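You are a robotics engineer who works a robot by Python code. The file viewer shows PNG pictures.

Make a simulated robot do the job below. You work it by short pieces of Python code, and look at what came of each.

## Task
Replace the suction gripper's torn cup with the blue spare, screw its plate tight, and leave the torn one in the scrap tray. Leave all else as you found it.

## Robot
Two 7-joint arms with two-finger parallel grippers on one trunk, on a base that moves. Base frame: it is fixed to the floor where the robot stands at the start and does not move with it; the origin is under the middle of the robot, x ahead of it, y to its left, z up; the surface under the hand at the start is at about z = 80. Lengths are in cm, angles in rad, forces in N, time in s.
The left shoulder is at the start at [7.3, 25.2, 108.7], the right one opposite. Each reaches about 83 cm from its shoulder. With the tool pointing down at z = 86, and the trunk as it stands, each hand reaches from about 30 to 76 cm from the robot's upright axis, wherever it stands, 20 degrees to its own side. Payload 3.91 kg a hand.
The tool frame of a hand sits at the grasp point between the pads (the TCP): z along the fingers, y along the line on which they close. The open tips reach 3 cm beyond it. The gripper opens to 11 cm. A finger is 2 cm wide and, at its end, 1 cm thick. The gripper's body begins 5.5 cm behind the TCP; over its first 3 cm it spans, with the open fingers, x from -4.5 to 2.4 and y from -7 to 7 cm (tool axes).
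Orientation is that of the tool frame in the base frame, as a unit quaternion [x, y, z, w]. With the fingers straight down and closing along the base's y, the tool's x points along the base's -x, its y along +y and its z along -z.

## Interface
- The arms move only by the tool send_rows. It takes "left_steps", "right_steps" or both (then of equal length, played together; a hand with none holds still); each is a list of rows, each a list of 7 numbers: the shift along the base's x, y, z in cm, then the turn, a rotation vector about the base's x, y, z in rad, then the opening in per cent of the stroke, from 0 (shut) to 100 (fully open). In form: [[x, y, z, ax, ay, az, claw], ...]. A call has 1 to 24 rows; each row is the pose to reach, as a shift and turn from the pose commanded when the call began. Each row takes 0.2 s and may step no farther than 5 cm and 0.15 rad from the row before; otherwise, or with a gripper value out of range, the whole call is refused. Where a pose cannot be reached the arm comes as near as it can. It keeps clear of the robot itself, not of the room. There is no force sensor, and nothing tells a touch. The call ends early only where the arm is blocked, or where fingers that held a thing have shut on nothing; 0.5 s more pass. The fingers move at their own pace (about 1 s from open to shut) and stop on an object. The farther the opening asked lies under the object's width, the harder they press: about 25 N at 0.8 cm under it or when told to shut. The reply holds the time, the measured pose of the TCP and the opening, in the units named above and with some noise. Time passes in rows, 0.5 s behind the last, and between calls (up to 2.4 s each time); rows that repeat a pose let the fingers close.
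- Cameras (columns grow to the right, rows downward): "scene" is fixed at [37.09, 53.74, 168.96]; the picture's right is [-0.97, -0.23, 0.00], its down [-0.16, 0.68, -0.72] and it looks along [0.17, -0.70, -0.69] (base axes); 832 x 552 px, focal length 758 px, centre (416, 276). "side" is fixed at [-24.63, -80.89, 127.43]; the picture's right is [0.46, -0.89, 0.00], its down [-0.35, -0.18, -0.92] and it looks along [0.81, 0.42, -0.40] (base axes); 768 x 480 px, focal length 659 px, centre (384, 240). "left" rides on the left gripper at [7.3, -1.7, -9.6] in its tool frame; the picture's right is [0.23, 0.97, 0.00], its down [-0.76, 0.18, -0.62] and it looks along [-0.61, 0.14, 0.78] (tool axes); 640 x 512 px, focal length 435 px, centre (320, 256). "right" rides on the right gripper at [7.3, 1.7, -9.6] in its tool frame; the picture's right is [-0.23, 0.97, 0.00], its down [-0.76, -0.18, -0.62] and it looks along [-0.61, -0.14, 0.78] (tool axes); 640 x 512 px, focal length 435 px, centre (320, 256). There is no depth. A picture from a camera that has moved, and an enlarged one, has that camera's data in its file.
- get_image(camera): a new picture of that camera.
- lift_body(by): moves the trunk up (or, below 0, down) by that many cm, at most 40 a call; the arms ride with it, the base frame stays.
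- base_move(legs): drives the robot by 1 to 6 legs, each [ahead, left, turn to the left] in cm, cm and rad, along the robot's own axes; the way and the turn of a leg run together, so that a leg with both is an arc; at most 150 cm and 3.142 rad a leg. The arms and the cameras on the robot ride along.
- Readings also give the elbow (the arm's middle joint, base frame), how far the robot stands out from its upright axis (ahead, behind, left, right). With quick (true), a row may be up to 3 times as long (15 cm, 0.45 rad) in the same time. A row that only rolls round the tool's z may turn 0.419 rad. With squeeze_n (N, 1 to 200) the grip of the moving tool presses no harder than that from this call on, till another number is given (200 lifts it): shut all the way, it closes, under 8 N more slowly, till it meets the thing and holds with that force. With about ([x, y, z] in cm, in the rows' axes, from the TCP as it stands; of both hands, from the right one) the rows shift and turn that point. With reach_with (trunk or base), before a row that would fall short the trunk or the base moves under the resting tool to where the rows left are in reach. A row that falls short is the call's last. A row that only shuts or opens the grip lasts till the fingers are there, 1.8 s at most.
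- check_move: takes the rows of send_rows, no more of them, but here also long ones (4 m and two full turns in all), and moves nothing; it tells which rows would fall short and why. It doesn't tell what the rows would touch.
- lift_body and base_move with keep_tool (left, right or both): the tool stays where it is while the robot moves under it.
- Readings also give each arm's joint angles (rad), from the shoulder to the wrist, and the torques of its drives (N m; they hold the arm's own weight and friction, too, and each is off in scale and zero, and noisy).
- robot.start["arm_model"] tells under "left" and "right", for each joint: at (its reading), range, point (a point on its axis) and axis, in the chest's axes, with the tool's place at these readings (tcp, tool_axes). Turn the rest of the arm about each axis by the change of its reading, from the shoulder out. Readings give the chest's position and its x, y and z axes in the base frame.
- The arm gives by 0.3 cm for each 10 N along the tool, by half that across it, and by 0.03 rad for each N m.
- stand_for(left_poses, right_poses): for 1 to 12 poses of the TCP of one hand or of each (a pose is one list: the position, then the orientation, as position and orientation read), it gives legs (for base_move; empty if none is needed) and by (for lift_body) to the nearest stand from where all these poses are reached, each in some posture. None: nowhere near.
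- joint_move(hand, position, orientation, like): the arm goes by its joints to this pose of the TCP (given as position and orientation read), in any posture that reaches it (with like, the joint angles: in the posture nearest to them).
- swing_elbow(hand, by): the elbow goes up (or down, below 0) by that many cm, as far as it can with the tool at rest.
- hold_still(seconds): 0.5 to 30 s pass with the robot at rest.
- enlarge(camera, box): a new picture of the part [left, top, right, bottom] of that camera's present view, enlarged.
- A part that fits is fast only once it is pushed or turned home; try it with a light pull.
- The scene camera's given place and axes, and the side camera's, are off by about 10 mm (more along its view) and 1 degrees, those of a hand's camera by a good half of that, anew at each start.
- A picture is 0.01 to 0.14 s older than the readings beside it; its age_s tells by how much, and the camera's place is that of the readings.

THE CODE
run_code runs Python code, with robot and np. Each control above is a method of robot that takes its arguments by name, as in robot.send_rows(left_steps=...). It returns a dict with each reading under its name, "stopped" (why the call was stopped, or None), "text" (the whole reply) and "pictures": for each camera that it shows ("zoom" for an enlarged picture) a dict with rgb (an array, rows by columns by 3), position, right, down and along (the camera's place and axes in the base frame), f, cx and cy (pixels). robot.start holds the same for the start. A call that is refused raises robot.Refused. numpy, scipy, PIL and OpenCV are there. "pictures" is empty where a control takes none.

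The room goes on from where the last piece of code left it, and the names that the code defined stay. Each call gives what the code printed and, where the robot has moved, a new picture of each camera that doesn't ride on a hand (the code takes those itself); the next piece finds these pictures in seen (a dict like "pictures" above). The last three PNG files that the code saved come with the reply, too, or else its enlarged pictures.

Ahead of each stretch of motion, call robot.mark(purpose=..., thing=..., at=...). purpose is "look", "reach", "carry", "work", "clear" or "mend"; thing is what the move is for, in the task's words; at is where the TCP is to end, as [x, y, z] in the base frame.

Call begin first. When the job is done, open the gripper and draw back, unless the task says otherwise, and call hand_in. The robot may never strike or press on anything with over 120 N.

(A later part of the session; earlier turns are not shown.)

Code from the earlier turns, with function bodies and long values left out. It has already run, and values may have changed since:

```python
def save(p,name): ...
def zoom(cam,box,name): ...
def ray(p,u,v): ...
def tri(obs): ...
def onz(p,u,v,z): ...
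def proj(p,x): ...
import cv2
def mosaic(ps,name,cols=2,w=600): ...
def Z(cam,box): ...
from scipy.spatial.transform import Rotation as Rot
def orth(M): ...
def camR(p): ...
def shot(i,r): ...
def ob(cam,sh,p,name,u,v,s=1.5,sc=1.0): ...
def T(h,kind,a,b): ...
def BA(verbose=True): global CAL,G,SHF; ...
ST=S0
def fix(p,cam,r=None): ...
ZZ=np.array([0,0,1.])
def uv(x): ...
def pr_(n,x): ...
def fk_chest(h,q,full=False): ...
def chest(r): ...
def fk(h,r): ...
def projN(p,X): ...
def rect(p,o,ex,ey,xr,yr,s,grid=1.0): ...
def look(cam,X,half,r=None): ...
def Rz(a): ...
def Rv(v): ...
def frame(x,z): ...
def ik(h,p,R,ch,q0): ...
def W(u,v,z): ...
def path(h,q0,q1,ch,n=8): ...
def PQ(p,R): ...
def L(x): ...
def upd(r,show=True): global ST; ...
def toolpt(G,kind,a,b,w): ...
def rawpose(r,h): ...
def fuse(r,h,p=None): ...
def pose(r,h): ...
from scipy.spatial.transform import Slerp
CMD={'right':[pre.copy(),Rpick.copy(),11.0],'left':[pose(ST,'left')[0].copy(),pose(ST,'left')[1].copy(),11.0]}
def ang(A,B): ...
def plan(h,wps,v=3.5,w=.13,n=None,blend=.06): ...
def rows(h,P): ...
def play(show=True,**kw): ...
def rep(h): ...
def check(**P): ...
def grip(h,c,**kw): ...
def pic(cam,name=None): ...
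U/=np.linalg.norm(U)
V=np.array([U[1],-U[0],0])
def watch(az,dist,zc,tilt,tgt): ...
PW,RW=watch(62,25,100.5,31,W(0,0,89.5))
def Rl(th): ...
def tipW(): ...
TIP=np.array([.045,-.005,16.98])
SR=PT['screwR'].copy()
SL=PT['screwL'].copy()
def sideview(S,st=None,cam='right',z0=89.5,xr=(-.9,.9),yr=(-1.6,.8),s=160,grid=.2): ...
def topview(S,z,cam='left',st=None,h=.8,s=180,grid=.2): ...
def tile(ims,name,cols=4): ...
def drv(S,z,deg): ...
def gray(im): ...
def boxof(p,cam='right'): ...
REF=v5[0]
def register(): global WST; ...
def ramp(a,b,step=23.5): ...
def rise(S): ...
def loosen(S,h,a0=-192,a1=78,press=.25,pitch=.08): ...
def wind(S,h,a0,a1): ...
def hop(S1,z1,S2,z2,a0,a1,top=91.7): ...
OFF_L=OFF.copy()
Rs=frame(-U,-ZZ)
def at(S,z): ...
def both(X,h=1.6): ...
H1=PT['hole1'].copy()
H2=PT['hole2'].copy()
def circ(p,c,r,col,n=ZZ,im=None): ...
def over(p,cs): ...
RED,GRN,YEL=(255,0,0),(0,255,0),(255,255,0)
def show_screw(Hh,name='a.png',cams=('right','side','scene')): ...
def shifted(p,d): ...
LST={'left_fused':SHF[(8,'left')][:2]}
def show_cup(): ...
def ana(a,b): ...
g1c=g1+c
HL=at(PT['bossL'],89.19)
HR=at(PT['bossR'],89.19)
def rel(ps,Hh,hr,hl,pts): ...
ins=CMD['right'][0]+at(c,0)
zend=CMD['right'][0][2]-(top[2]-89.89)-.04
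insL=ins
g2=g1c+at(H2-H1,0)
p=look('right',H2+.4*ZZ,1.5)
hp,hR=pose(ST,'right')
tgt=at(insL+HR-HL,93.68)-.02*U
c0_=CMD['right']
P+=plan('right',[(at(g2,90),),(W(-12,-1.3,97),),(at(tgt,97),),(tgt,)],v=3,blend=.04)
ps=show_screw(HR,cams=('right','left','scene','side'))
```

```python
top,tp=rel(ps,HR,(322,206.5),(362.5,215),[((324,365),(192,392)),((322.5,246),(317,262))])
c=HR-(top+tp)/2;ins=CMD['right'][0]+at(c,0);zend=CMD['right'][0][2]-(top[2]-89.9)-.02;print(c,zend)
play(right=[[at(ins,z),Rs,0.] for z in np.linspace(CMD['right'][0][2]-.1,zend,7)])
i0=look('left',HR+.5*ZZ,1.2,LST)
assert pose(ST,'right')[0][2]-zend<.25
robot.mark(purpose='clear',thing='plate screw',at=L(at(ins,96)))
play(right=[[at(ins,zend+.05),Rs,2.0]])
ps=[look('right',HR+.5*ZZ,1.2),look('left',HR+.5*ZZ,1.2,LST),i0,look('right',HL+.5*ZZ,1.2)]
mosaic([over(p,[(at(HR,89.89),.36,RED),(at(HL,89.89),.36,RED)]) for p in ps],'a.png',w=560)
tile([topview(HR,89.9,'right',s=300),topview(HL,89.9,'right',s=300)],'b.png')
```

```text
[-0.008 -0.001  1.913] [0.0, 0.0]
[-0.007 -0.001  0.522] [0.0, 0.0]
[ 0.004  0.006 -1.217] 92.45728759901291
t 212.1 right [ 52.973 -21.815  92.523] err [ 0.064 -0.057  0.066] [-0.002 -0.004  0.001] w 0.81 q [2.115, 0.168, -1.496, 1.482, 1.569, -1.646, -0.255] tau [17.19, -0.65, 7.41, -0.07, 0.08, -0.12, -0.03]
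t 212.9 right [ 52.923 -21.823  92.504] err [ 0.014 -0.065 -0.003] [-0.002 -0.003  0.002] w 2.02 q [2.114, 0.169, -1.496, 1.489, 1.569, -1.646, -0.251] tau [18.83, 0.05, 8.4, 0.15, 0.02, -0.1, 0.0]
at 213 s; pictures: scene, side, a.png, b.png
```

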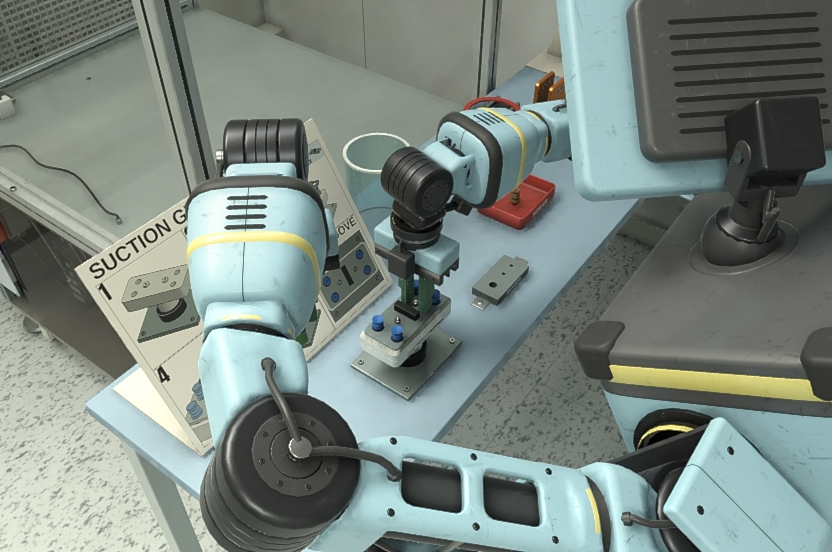

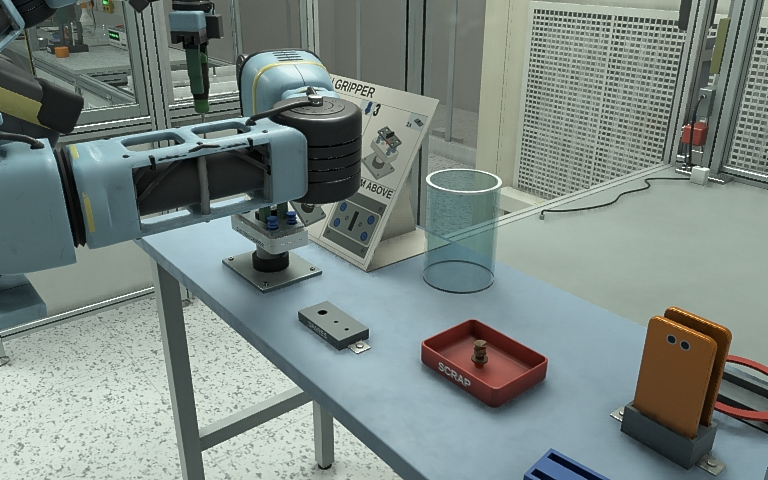

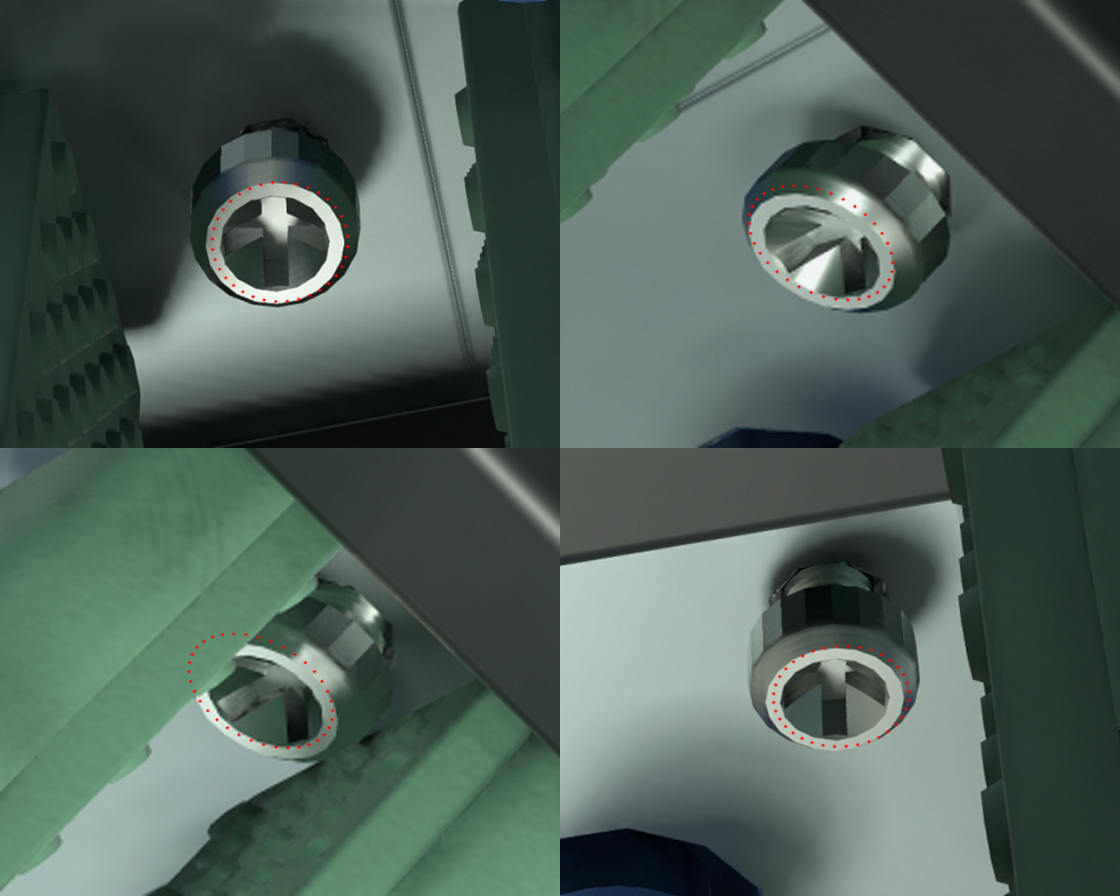

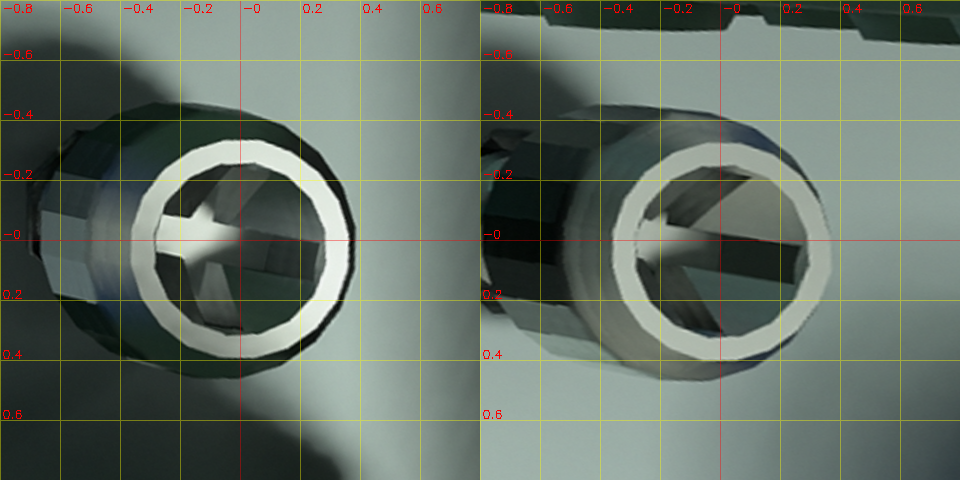

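```python
OFF=OFF_L.copy()
dl=drv(SL,90.45,69)
robot.mark(purpose='carry',thing='screwdriver',at=L(dl[0]))
Pr=plan('right',[(at(ins,96.5),Rs,2.6),(W(-3,-2,97.5),Slerp([0,1],Rot.from_matrix([RW,Rs]))(.85).as_matrix(),3),(PW-np.array([.04,-.03,0]),RW,6)],v=2.2,w=.14)
Pl=plan('left',[(dl[0]+3*ZZ+1.5*U,dl[1]),(dl[0]+2*ZZ,),dl],v=1.6,w=.14,blend=.03)
Pl=[list(CMD['left'])]*3+Pl;print(len(Pl),len(Pr))
for i,a in enumerate(Pl):
    b=Pr[min(i,len(Pr)-1)];print(uv(a[0]+a[1]@TIP).round(1),uv(a[0]+a[1]@np.array([9,-1.7,-11])).round(1),'|',uv(b[0]+3*b[1][:,2]).round(1),uv(b[0]-19*b[1][:,2]).round(1))
check(left=Pl,right=Pr)
```

```text
21 12
[21. -0. 92.] [ 25.5  -8.  120. ] | [-2.1 -0.1 90. ] [ -2.1  -0.1 112. ]
[21. -0. 92.] [ 25.5  -8.  120. ] | [-2.1 -0.1 91.6] [ -2.2  -0.1 113.6]
[21. -0. 92.] [ 25.5  -8.  120. ] | [-2.3 -0.5 93.3] [ -2.6  -0.7 115.3]
[20.7 -0.  92. ] [ 24.9  -8.1 120. ] | [-2.7 -1.7 94.2] [ -4.1  -2.5 116.1]
[19.8 -0.  92.1] [ 23.1  -8.5 120.1] | [-3.  -3.  94.2] [ -5.6  -4.8 116. ]
[18.5 -0.  92.2] [ 20.6  -8.9 120.2] | [-3.3 -4.3 94. ] [ -7.   -7.1 115.5]
[17.2 -0.  92.3] [ 18.   -9.1 120.3] | [-3.6 -5.6 93.7] [ -8.3  -9.5 114.9]
[15.9 -0.  92.4] [ 15.5  -9.1 120.4] | [-4.  -6.9 93.5] [ -9.4 -12.  114.2]
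[14.7 -0.  92.5] [ 13.   -9.  120.5] | [-4.3 -8.2 93.3] [-10.4 -14.6 113.4]
[13.4 -0.  92.6] [ 10.5  -8.7 120.6] | [-4.7 -9.4 93. ] [-11.2 -17.2 112.6]
[12.1 -0.  92.7] [  8.   -8.2 120.7] | [ -5.  -10.4  92.9] [-11.7 -19.1 111.9]
[10.8 -0.  92.8] [  5.6  -7.5 120.8] | [ -5.1 -10.7  92.8] [-11.9 -19.8 111.7]
[ 9.6 -0.  92.9] [  3.4  -6.7 120.9] | [ -5.1 -10.7  92.8] [-11.9 -19.8 111.7]
[ 8.3 -0.  93. ] [  1.2  -5.8 121. ] | [ -5.1 -10.7  92.8] [-11.9 -19.8 111.7]
[ 7.  -0.  93.2] [ -0.8  -4.7 121.1] | [ -5.1 -10.7  92.8] [-11.9 -19.8 111.7]
[ 5.7 -0.  93.3] [ -2.6  -3.6 121.2] | [ -5.1 -10.7  92.8] [-11.9 -19.8 111.7]
[ 4.5 -0.  93.3] [ -4.3  -2.4 121.3] | [ -5.1 -10.7  92.8] [-11.9 -19.8 111.7]
[ 3.2 -0.  93. ] [ -5.8  -1.7 121. ] | [ -5.1 -10.7  92.8] [-11.9 -19.8 111.7]
[ 2.3 -0.  92. ] [ -6.7  -1.6 119.9] | [ -5.1 -10.7  92.8] [-11.9 -19.8 111.7]
[ 2.2 -0.  90.8] [ -6.8  -1.6 118.8] | [ -5.1 -10.7  92.8] [-11.9 -19.8 111.7]
[ 2.2 -0.  90.4] [ -6.8  -1.6 118.4] | [ -5.1 -10.7  92.8] [-11.9 -19.8 111.7]
every row is in reach
at 213 s; pictures: scene, side
```

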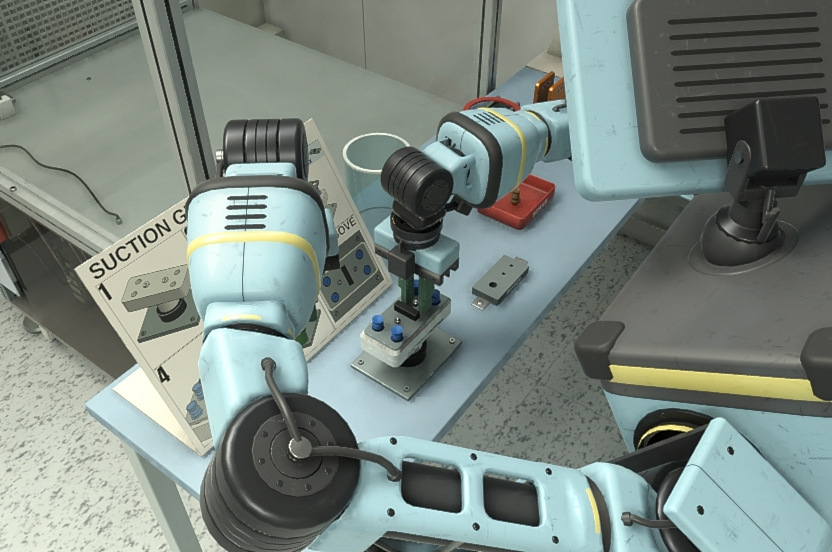

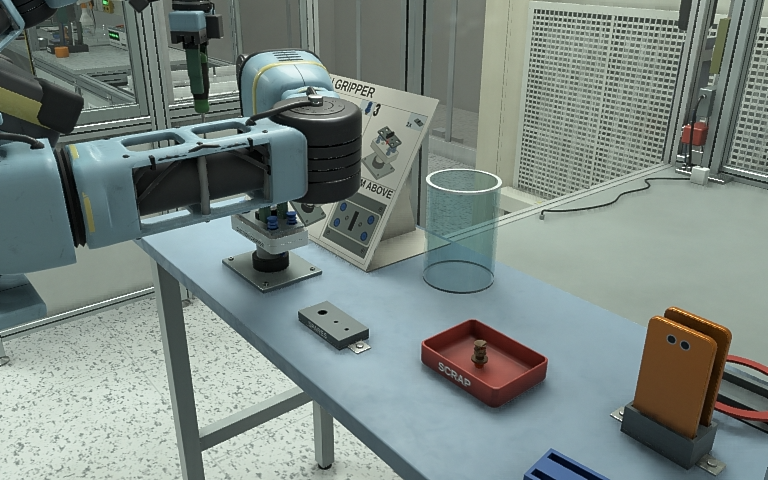

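```python
play(left=Pl,right=Pr,squeeze_n=200)
print(register(),rise(SL),rise(SR),uv(tipW()))
tile([sideview(SL,s=220,yr=(-1.4,.6)),topview(SL,89.9,s=260),sideview(SR,s=220,yr=(-1.4,.6)),topview(SR,89.9,s=260)],'a.png',2)
```

```text
t 217.4 left [ 54.786 -17.768 107.429] err [0.039 0.048 0.029] [-0.002  0.    -0.   ] w 2.93 q [2.651, 0.293, -1.803, 1.477, 2.093, -1.564, 2.323] tau [19.42, 2.04, 6.71, -1.96, -0.07, 0.04, -0.05]
t 217.4 right [ 40.612 -20.589  95.358] err [ 0.12  -0.036 -0.036] [0.003 0.001 0.002] w 5.92 q [2.07, 0.503, -1.424, 2.375, 1.133, -1.497, 1.225] tau [13.55, 0.15, 7.12, -0.58, -0.49, 0.16, -0.01]
(-0.019, 0.072, 0.99) (0.333, -0.005, 0.67) (0.338, 0.015, 0.94) [ 2.206  0.02  90.449]
at 217 s; pictures: scene, side, a.png
```

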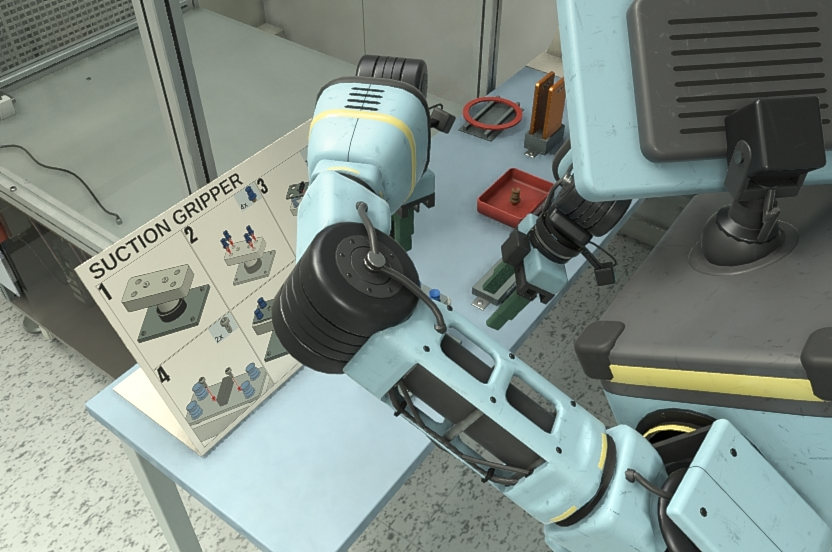

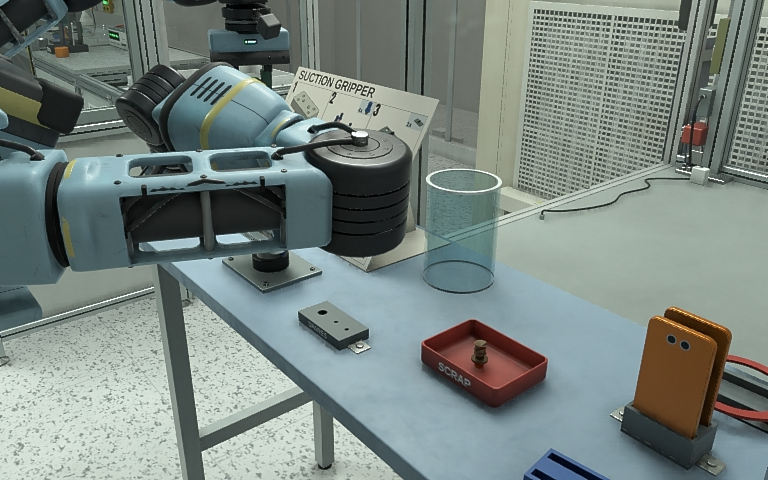

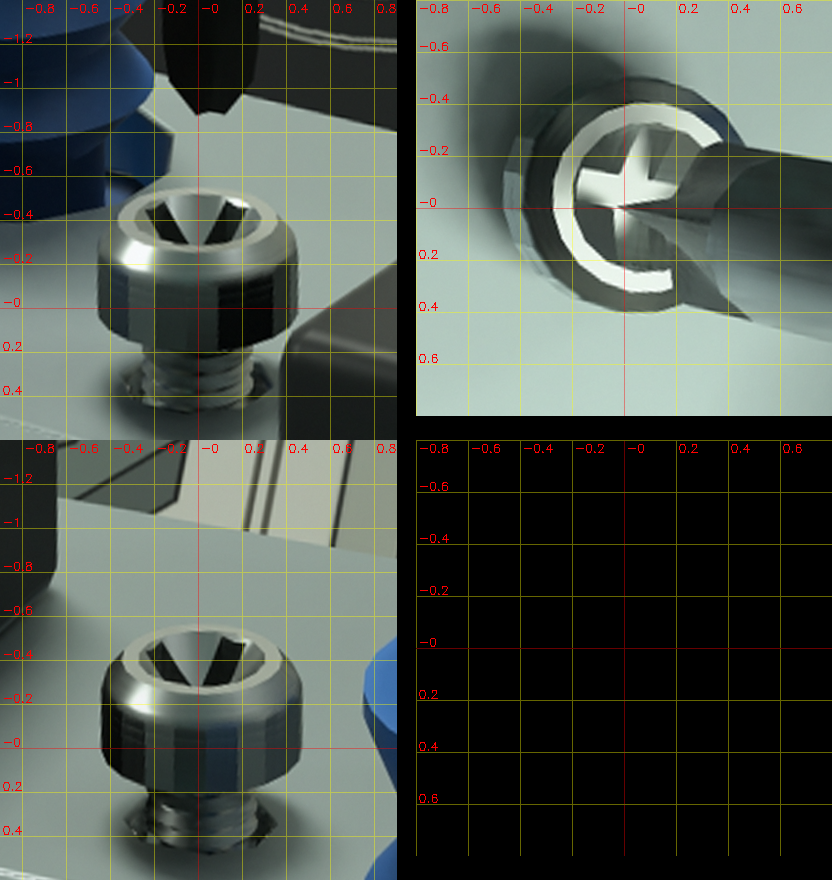

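```python
OFF=OFF-.02*U+.04*V
def tighten(S,h,a0=69,a1=-201,press=.22,pitch=.08,lift=True):
    z=89.3+h;A=ramp(a0,a1);zz=z+pitch*(A-a0)/360
    P=[drv(S,z+.3,a0),drv(S,z-press*.6,a0),drv(S,z-press,a0)]+[drv(S,k-press,a) for k,a in zip(zz,A)]
    if lift: P+=[drv(S,zz[-1],a1),drv(S,zz[-1]+.75,a1)]
    play(left=P,show=False)
def wind(S,a0,a1):
    z=(CMD['left'][0]+CMD['left'][1]@TIP+OFF)[2];play(left=[drv(S,z,a) for a in ramp(a0,a1)],show=False)
h=.32;ims=[]
for k in range(2):
    if k: wind(SL,-201,69)
    tighten(SL,h);m=rise(SL);print(ST['time_s'],m,uv(tipW()))
    ims+=[sideview(SL,s=180,yr=(-1.4,.6)),topview(SL,89.58+m[0],s=200)]
    ok=.02<h-m[0]<.085;h=m[0]
    if not ok: break
tile(ims,'a.png')
```

```text
221.4 (0.278, -0.005, 0.78) [ 2.204  0.027 90.278]
228.5 (0.218, -0.01, 0.8) [ 2.329 -0.046 90.234]
at 228 s; pictures: scene, side, a.png
```

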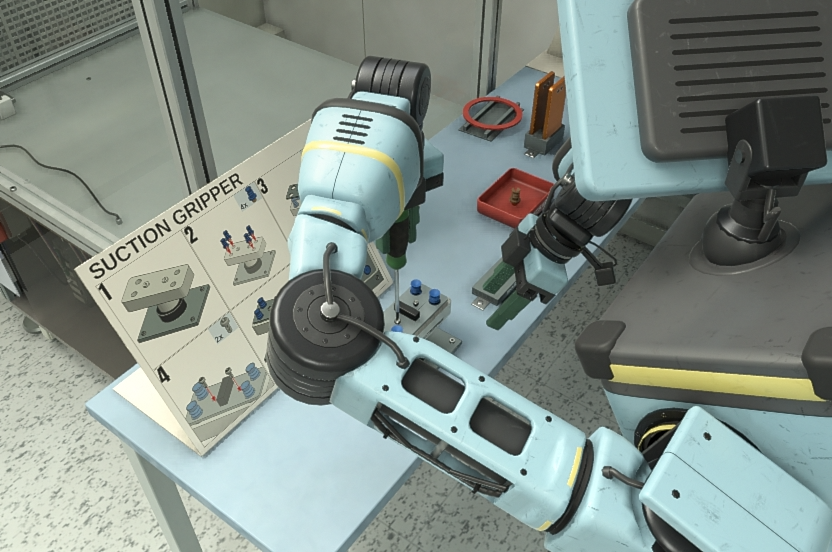

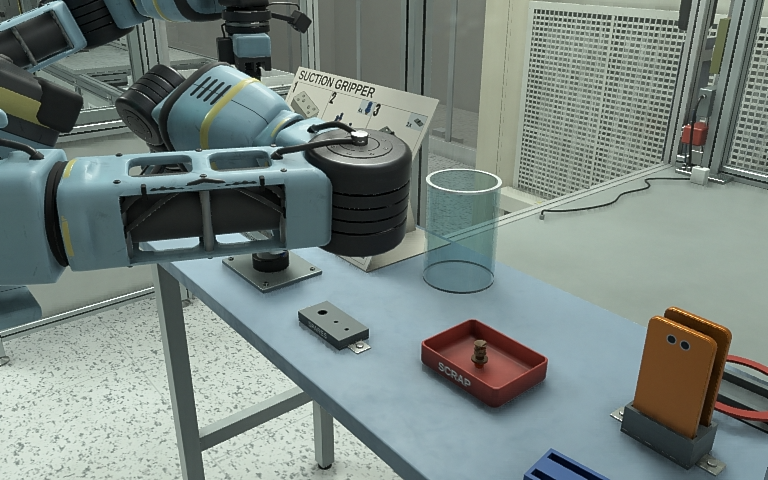

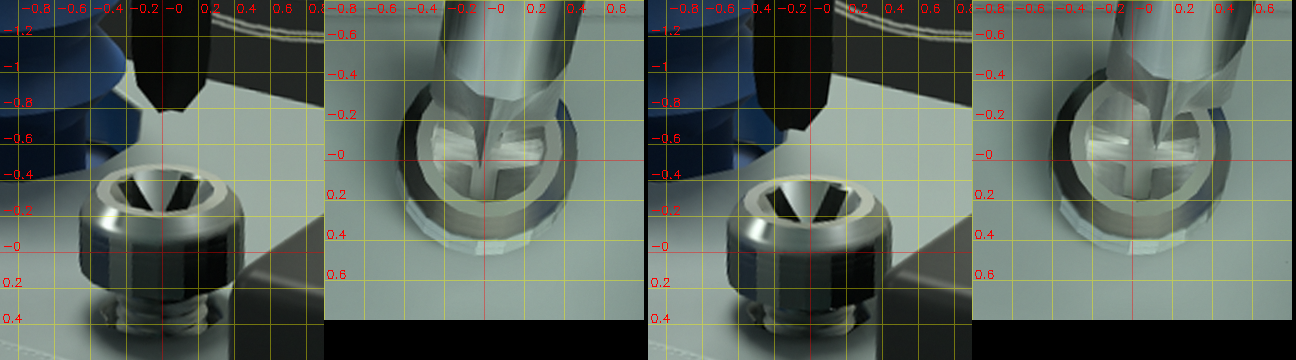

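```python
ims=[]
for k in range(3):
    wind(SL,-201,72)
    tighten(SL,h,a0=72);m=rise(SL);print(ST['time_s'],m,uv(tipW()))
    ims+=[sideview(SL,s=180,yr=(-1.2,.8)),topview(SL,89.58+m[0],s=200)]
    ok=.045<h-m[0]<.085;h=m[0]
    if not ok: break
tile(ims,'a.png')
```

```text
235.5 (0.153, -0.005, 0.81) [ 2.184 -0.047 90.189]
242.6 (0.098, -0.01, 0.79) [ 2.11  -0.04  90.148]
249.7 (0.038, -0.01, 0.78) [ 2.216 -0.073 90.004]
at 250 s; pictures: scene, side, a.png
```

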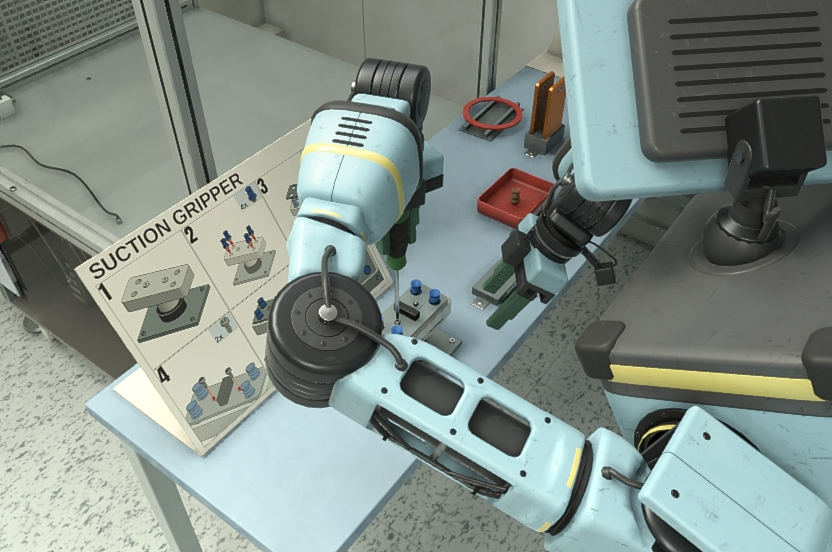

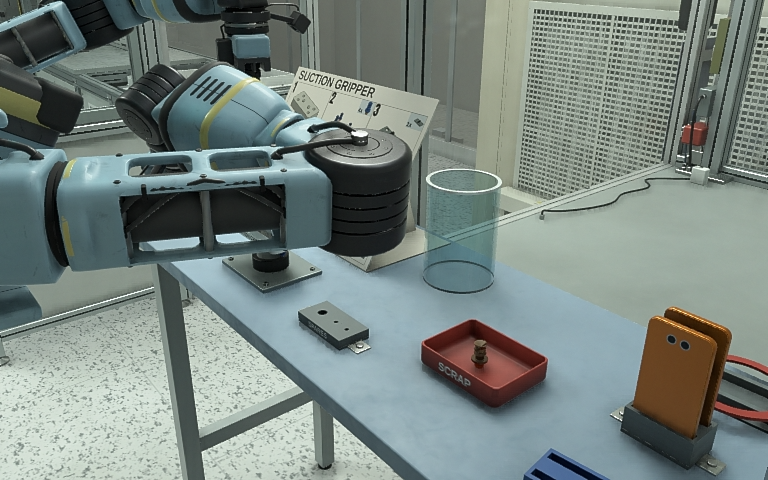

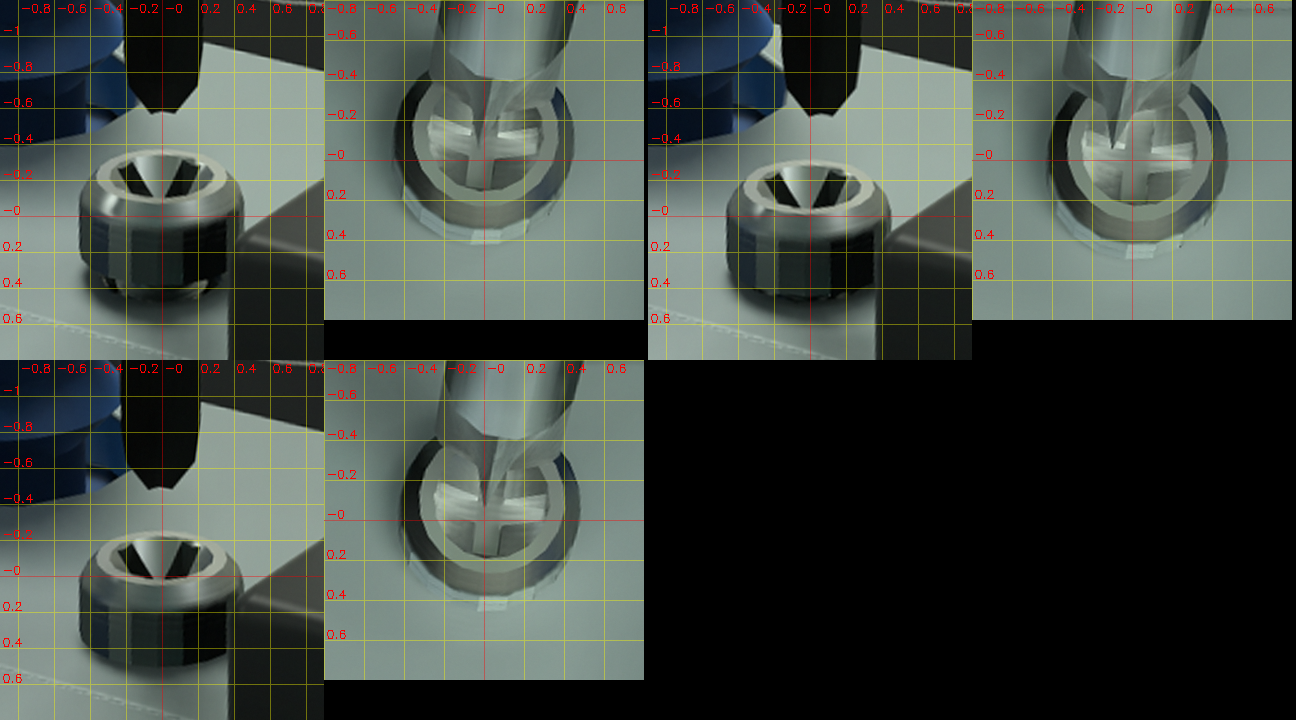

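```python
wind(SL,-201,70)
OFF=OFF-.02*V
def stat():
    p,R=pose(ST,'left');e=Rot.from_matrix(R@CMD['left'][1].T).as_rotvec()
    return ST['left_joint torques'][6],round(float(np.degrees(e[2])),2),uv(tipW()).round(2),ST['left_gripper_width'],ST['left_joint torques'][0]
ZP=88.7
play(left=[drv(SL,z,70) for z in(89.6,89.2,88.9)]+[drv(SL,ZP,70)]+[drv(SL,ZP,a) for a in ramp(70,-5)],show=False);a=-5;print(a,stat())
ims=[sideview(SL,s=180,yr=(-1.2,.8)),topview(SL,89.58,s=200)];hand0=pic('left')
while a>-130 and abs(ST['left_joint torques'][6])<.22:
    a-=8;play(left=[drv(SL,ZP,a)],show=False);print(a,stat())
register();ims+=[sideview(SL,s=180,yr=(-1.2,.8)),topview(SL,89.58,s=200)]
tile(ims,'a.png');mosaic([hand0,pic('left')],'b.png')
```

```text
-5 (-0.09, -0.02, array([ 2.26, -0.08, 89.26]), 2.93, 12.7)
-13 (-0.05, -0.03, array([ 2.28, -0.1 , 89.31]), 2.93, 13.39)
-21 (-0.09, 0.31, array([ 2.21, -0.08, 89.28]), 2.93, 13.26)
-29 (-0.15, 0.31, array([ 2.26, -0.07, 89.28]), 2.93, 13.58)
-37 (-0.15, 0.19, array([ 2.27, -0.09, 89.27]), 2.93, 13.26)
-45 (-0.22, 0.45, array([ 2.26, -0.12, 89.34]), 2.93, 14.26)
at 258 s; pictures: scene, side, a.png, b.png
```

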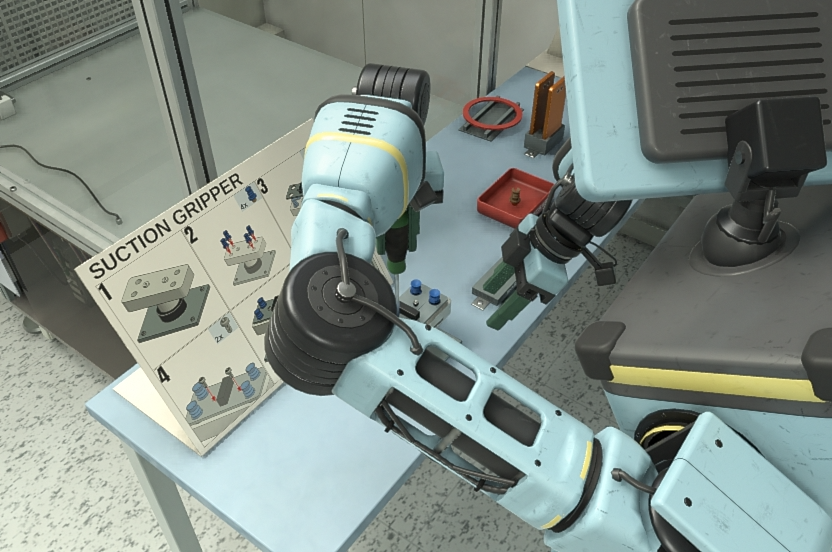

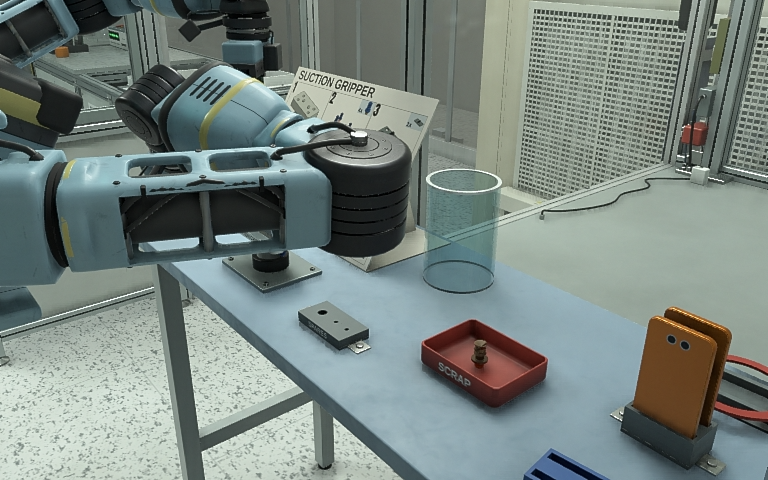

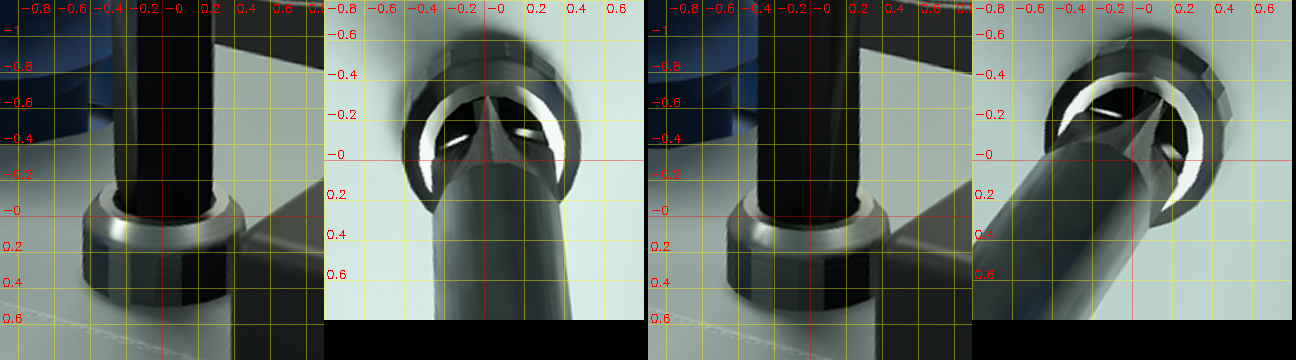

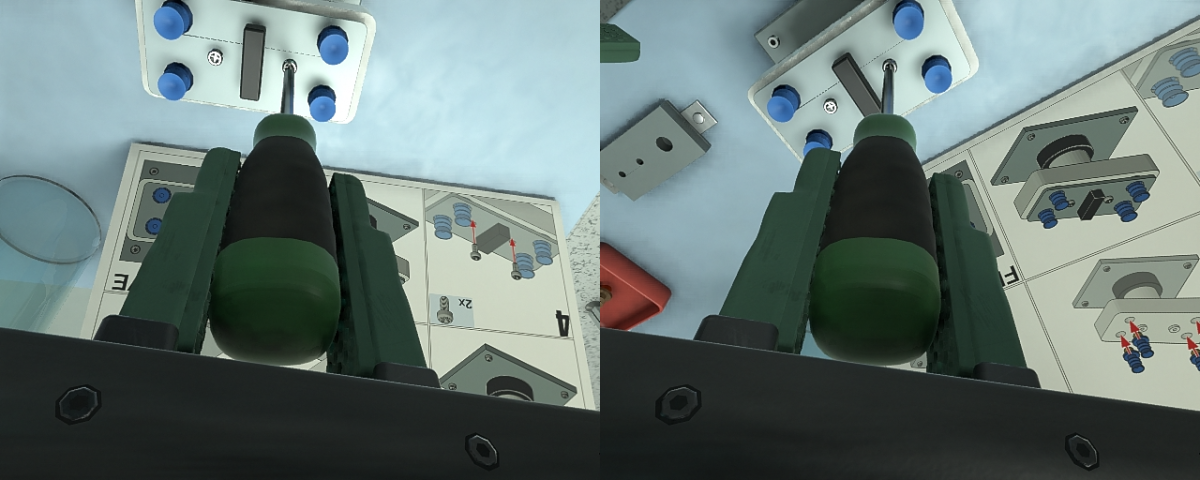

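```python
ZP=88.55;ims=[]
while a>-112 and abs(ST['left_joint torques'][6])<.5:
    a-=8;play(left=[drv(SL,ZP,a)],show=False);s=stat();print(a,s)
    register();ims+=[sideview(SL,s=150,yr=(-1.,.8)),topview(SL,89.58,s=170)]
    if s[2][2]>89.42 or abs(s[0])<.12: break
tile(ims,'a.png');mosaic([hand0,pic('left')],'b.png')
```

```text
-53 (-0.25, 0.52, array([ 2.25, -0.05, 89.3 ]), 2.93, 12.43)
-61 (-0.35, 0.65, array([ 2.26, -0.03, 89.31]), 2.93, 12.45)
-69 (-0.4, 0.9, array([ 2.32, -0.02, 89.3 ]), 2.93, 11.55)
-77 (-0.48, 0.95, array([ 2.29,  0.04, 89.34]), 2.93, 12.3)
-85 (-0.54, 1.16, array([ 2.21, -0.04, 89.28]), 2.93, 12.68)
at 260 s; pictures: scene, side, a.png, b.png
```

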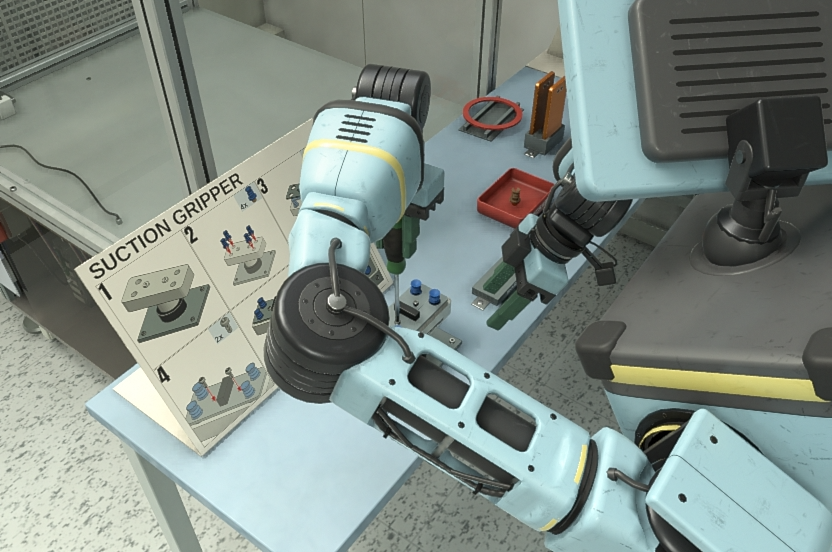

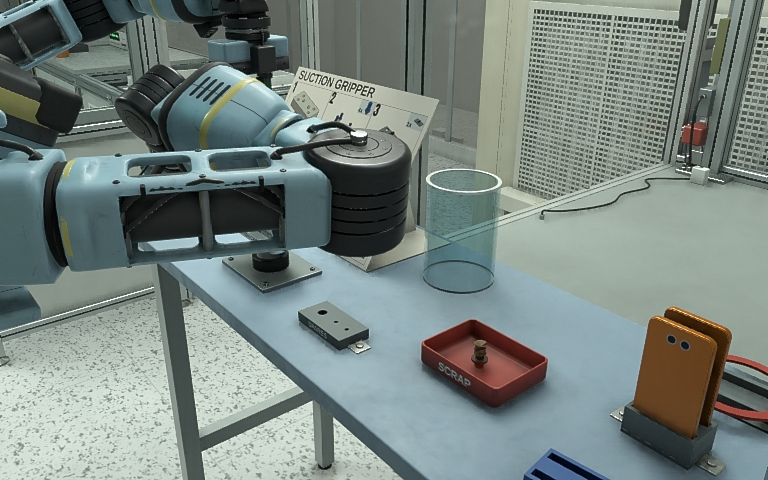

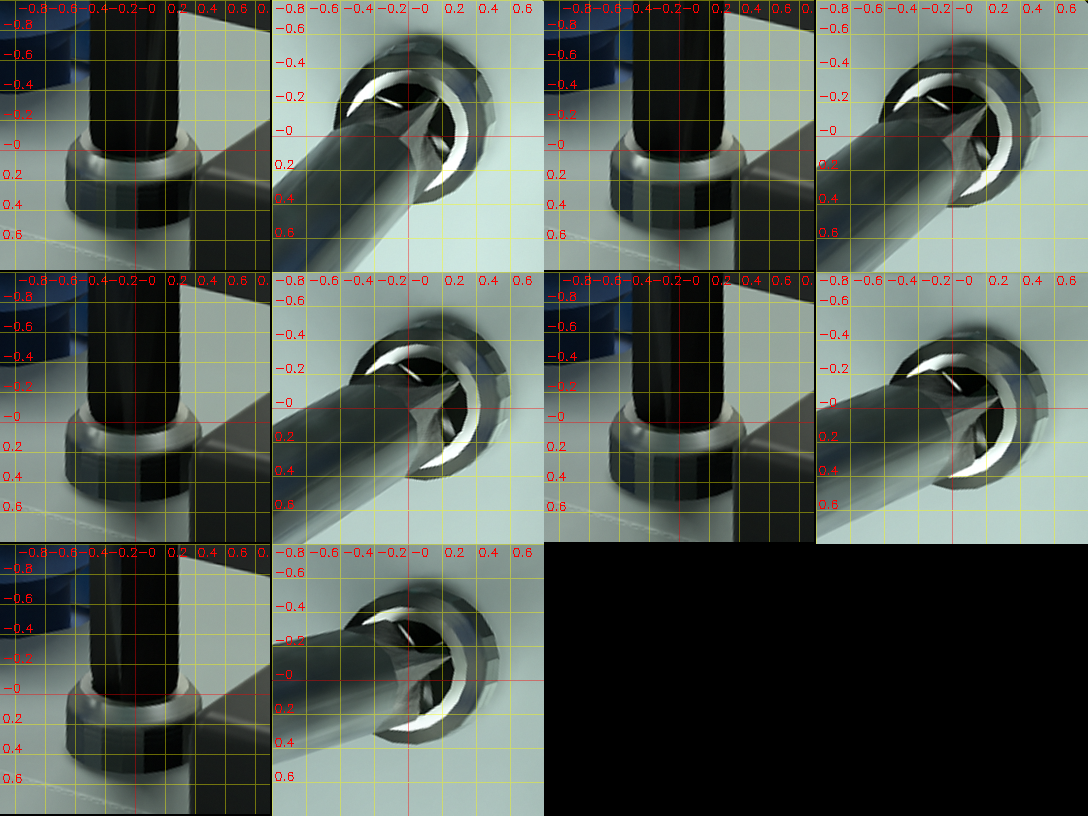

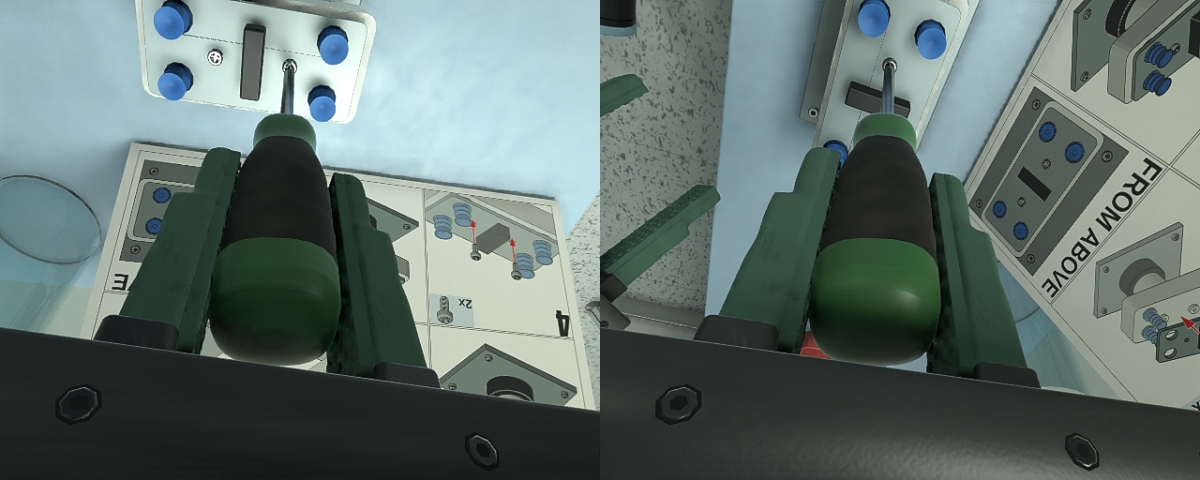

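```python
ZP=88.4;ims=[]
while a>-112 and abs(ST['left_joint torques'][6])<.85:
    a-=7.5;play(left=[drv(SL,ZP,a)],show=False);s=stat();print(a,s)
    register();ims+=[sideview(SL,s=150,yr=(-1.,.8)),topview(SL,89.58,s=170)]
    if s[2][2]>89.43 or abs(s[0])<.4: break
tile(ims,'a.png');mosaic([hand0,pic('left')],'b.png')
```

```text
-92.5 (-0.61, 1.06, array([ 2.19, -0.06, 89.29]), 2.93, 10.77)
-100.0 (-0.66, 1.24, array([ 2.12, -0.06, 89.26]), 2.91, 11.02)
-107.5 (-0.75, 1.52, array([ 2.14, -0.03, 89.26]), 2.91, 10.68)
-115.0 (-0.8, 1.67, array([ 2.17, -0.  , 89.32]), 2.91, 10.94)
at 263 s; pictures: scene, side, a.png, b.png
```

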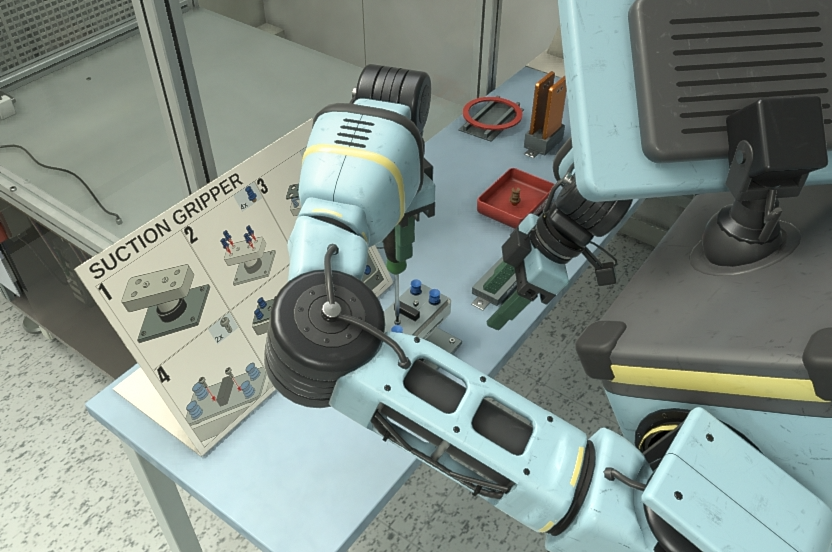

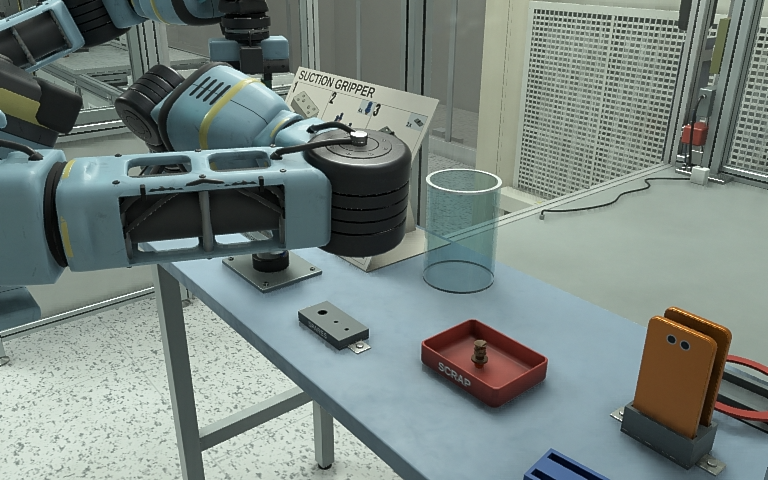

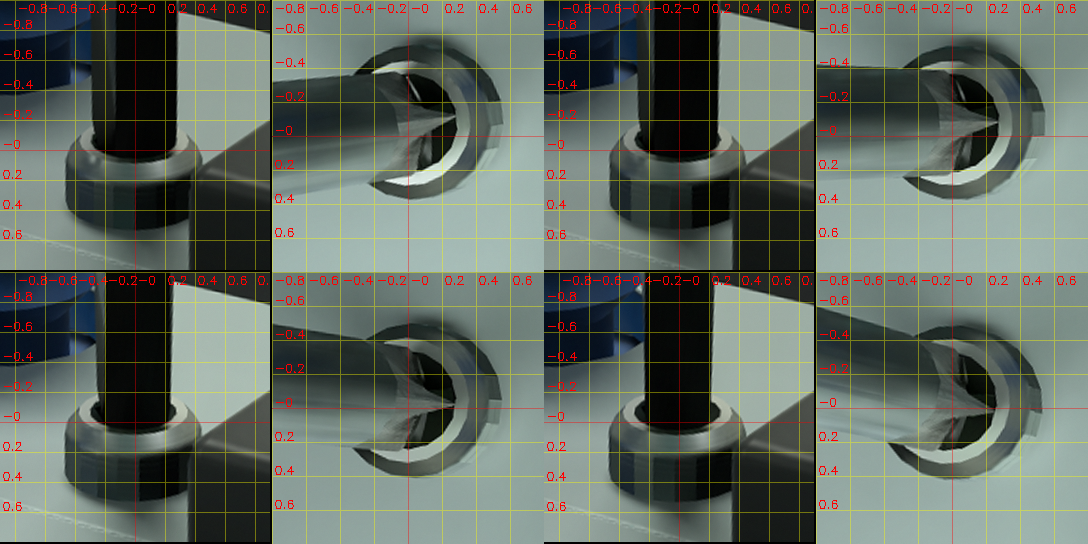

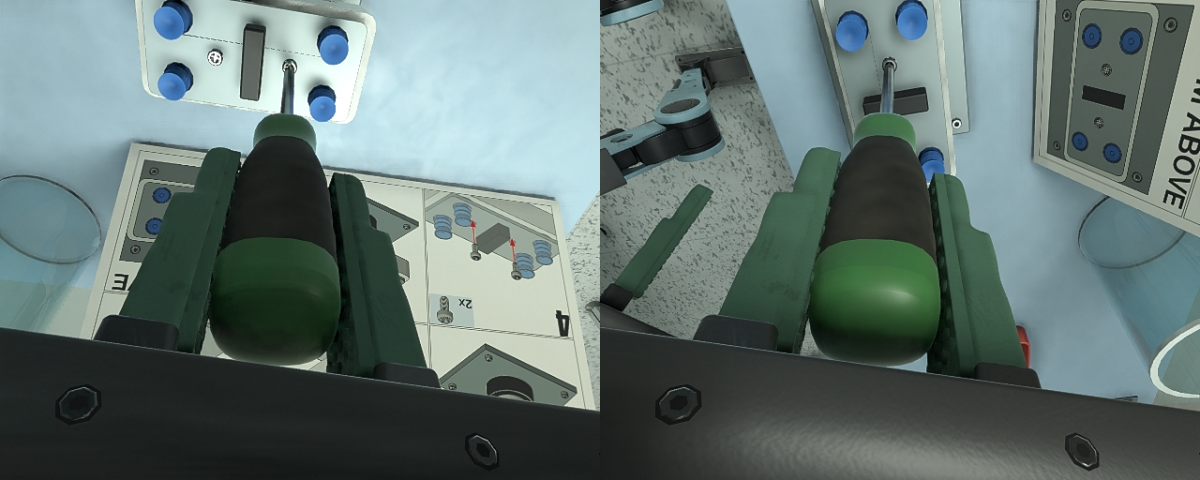

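```python
P=[drv(SL,88.7,-113),drv(SL,89.3,-112),drv(SL,90.0,-112)]
OFF=OFF-.06*U-.02*V
robot.mark(purpose='work',thing='plate screw',at=L(drv(SR,89.4,69)[0]))
play(left=P+hop(SL,90.0,SR,90.45,-112,69))
print(register(),rise(SL),rise(SR),uv(tipW()))
tile([sideview(SL,s=300,yr=(-1,.8)),sideview(SR,s=270,yr=(-1.4,.6)),topview(SL,89.58,s=300),topview(SR,89.9,s=300)],'a.png',2)
q=Z('right',boxof(REF));a_=gray(REF['rgb']);b_=gray(q['rgb'])
def shift(a,b,x0,y0,x1,y1,m=14):
    A=cv2.resize(a[y0:y1,x0:x1],None,fx=8,fy=8,interpolation=cv2.INTER_CUBIC);B=cv2.resize(b[y0-m:y1+m,x0-m:x1+m],None,fx=8,fy=8,interpolation=cv2.INTER_CUBIC)
    _,mx,_,(i,j)=cv2.minMaxLoc(cv2.matchTemplate(B,A,cv2.TM_CCOEFF_NORMED));return i/8-m,j/8-m,round(mx,2)
for n,bx in dict(screwL=(397,220,435,252),bar=(255,172,392,315),cupFL=(440,252,515,352),cupNL=(508,180,608,294)).items(): print(n,shift(a_,b_,*bx))
print(REF['f']/28.5)
```

```text
t 266.7 left [ 53.002 -21.734 107.358] err [ 0.037  0.025 -0.043] [ 0.001  0.003 -0.   ] w 2.91 q [2.677, 0.161, -1.854, 1.379, 2.161, -1.525, 2.323] tau [19.16, 3.45, 6.2, -2.24, 0.01, -0.07, -0.1]
(-0.022, 0.08, 0.97) (0.018, -0.01, 0.81) (0.338, 0.02, 0.91) [-2.114 -0.084 90.378]
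screwL (-1.5, 4.5, 0.97)
bar (-0.625, 4.125, 1.0)
cupFL (-1.0, 4.5, 0.99)
cupNL (-1.0, 4.5, 0.99)
48.62456140350877
at 267 s; pictures: scene, side, a.png
```

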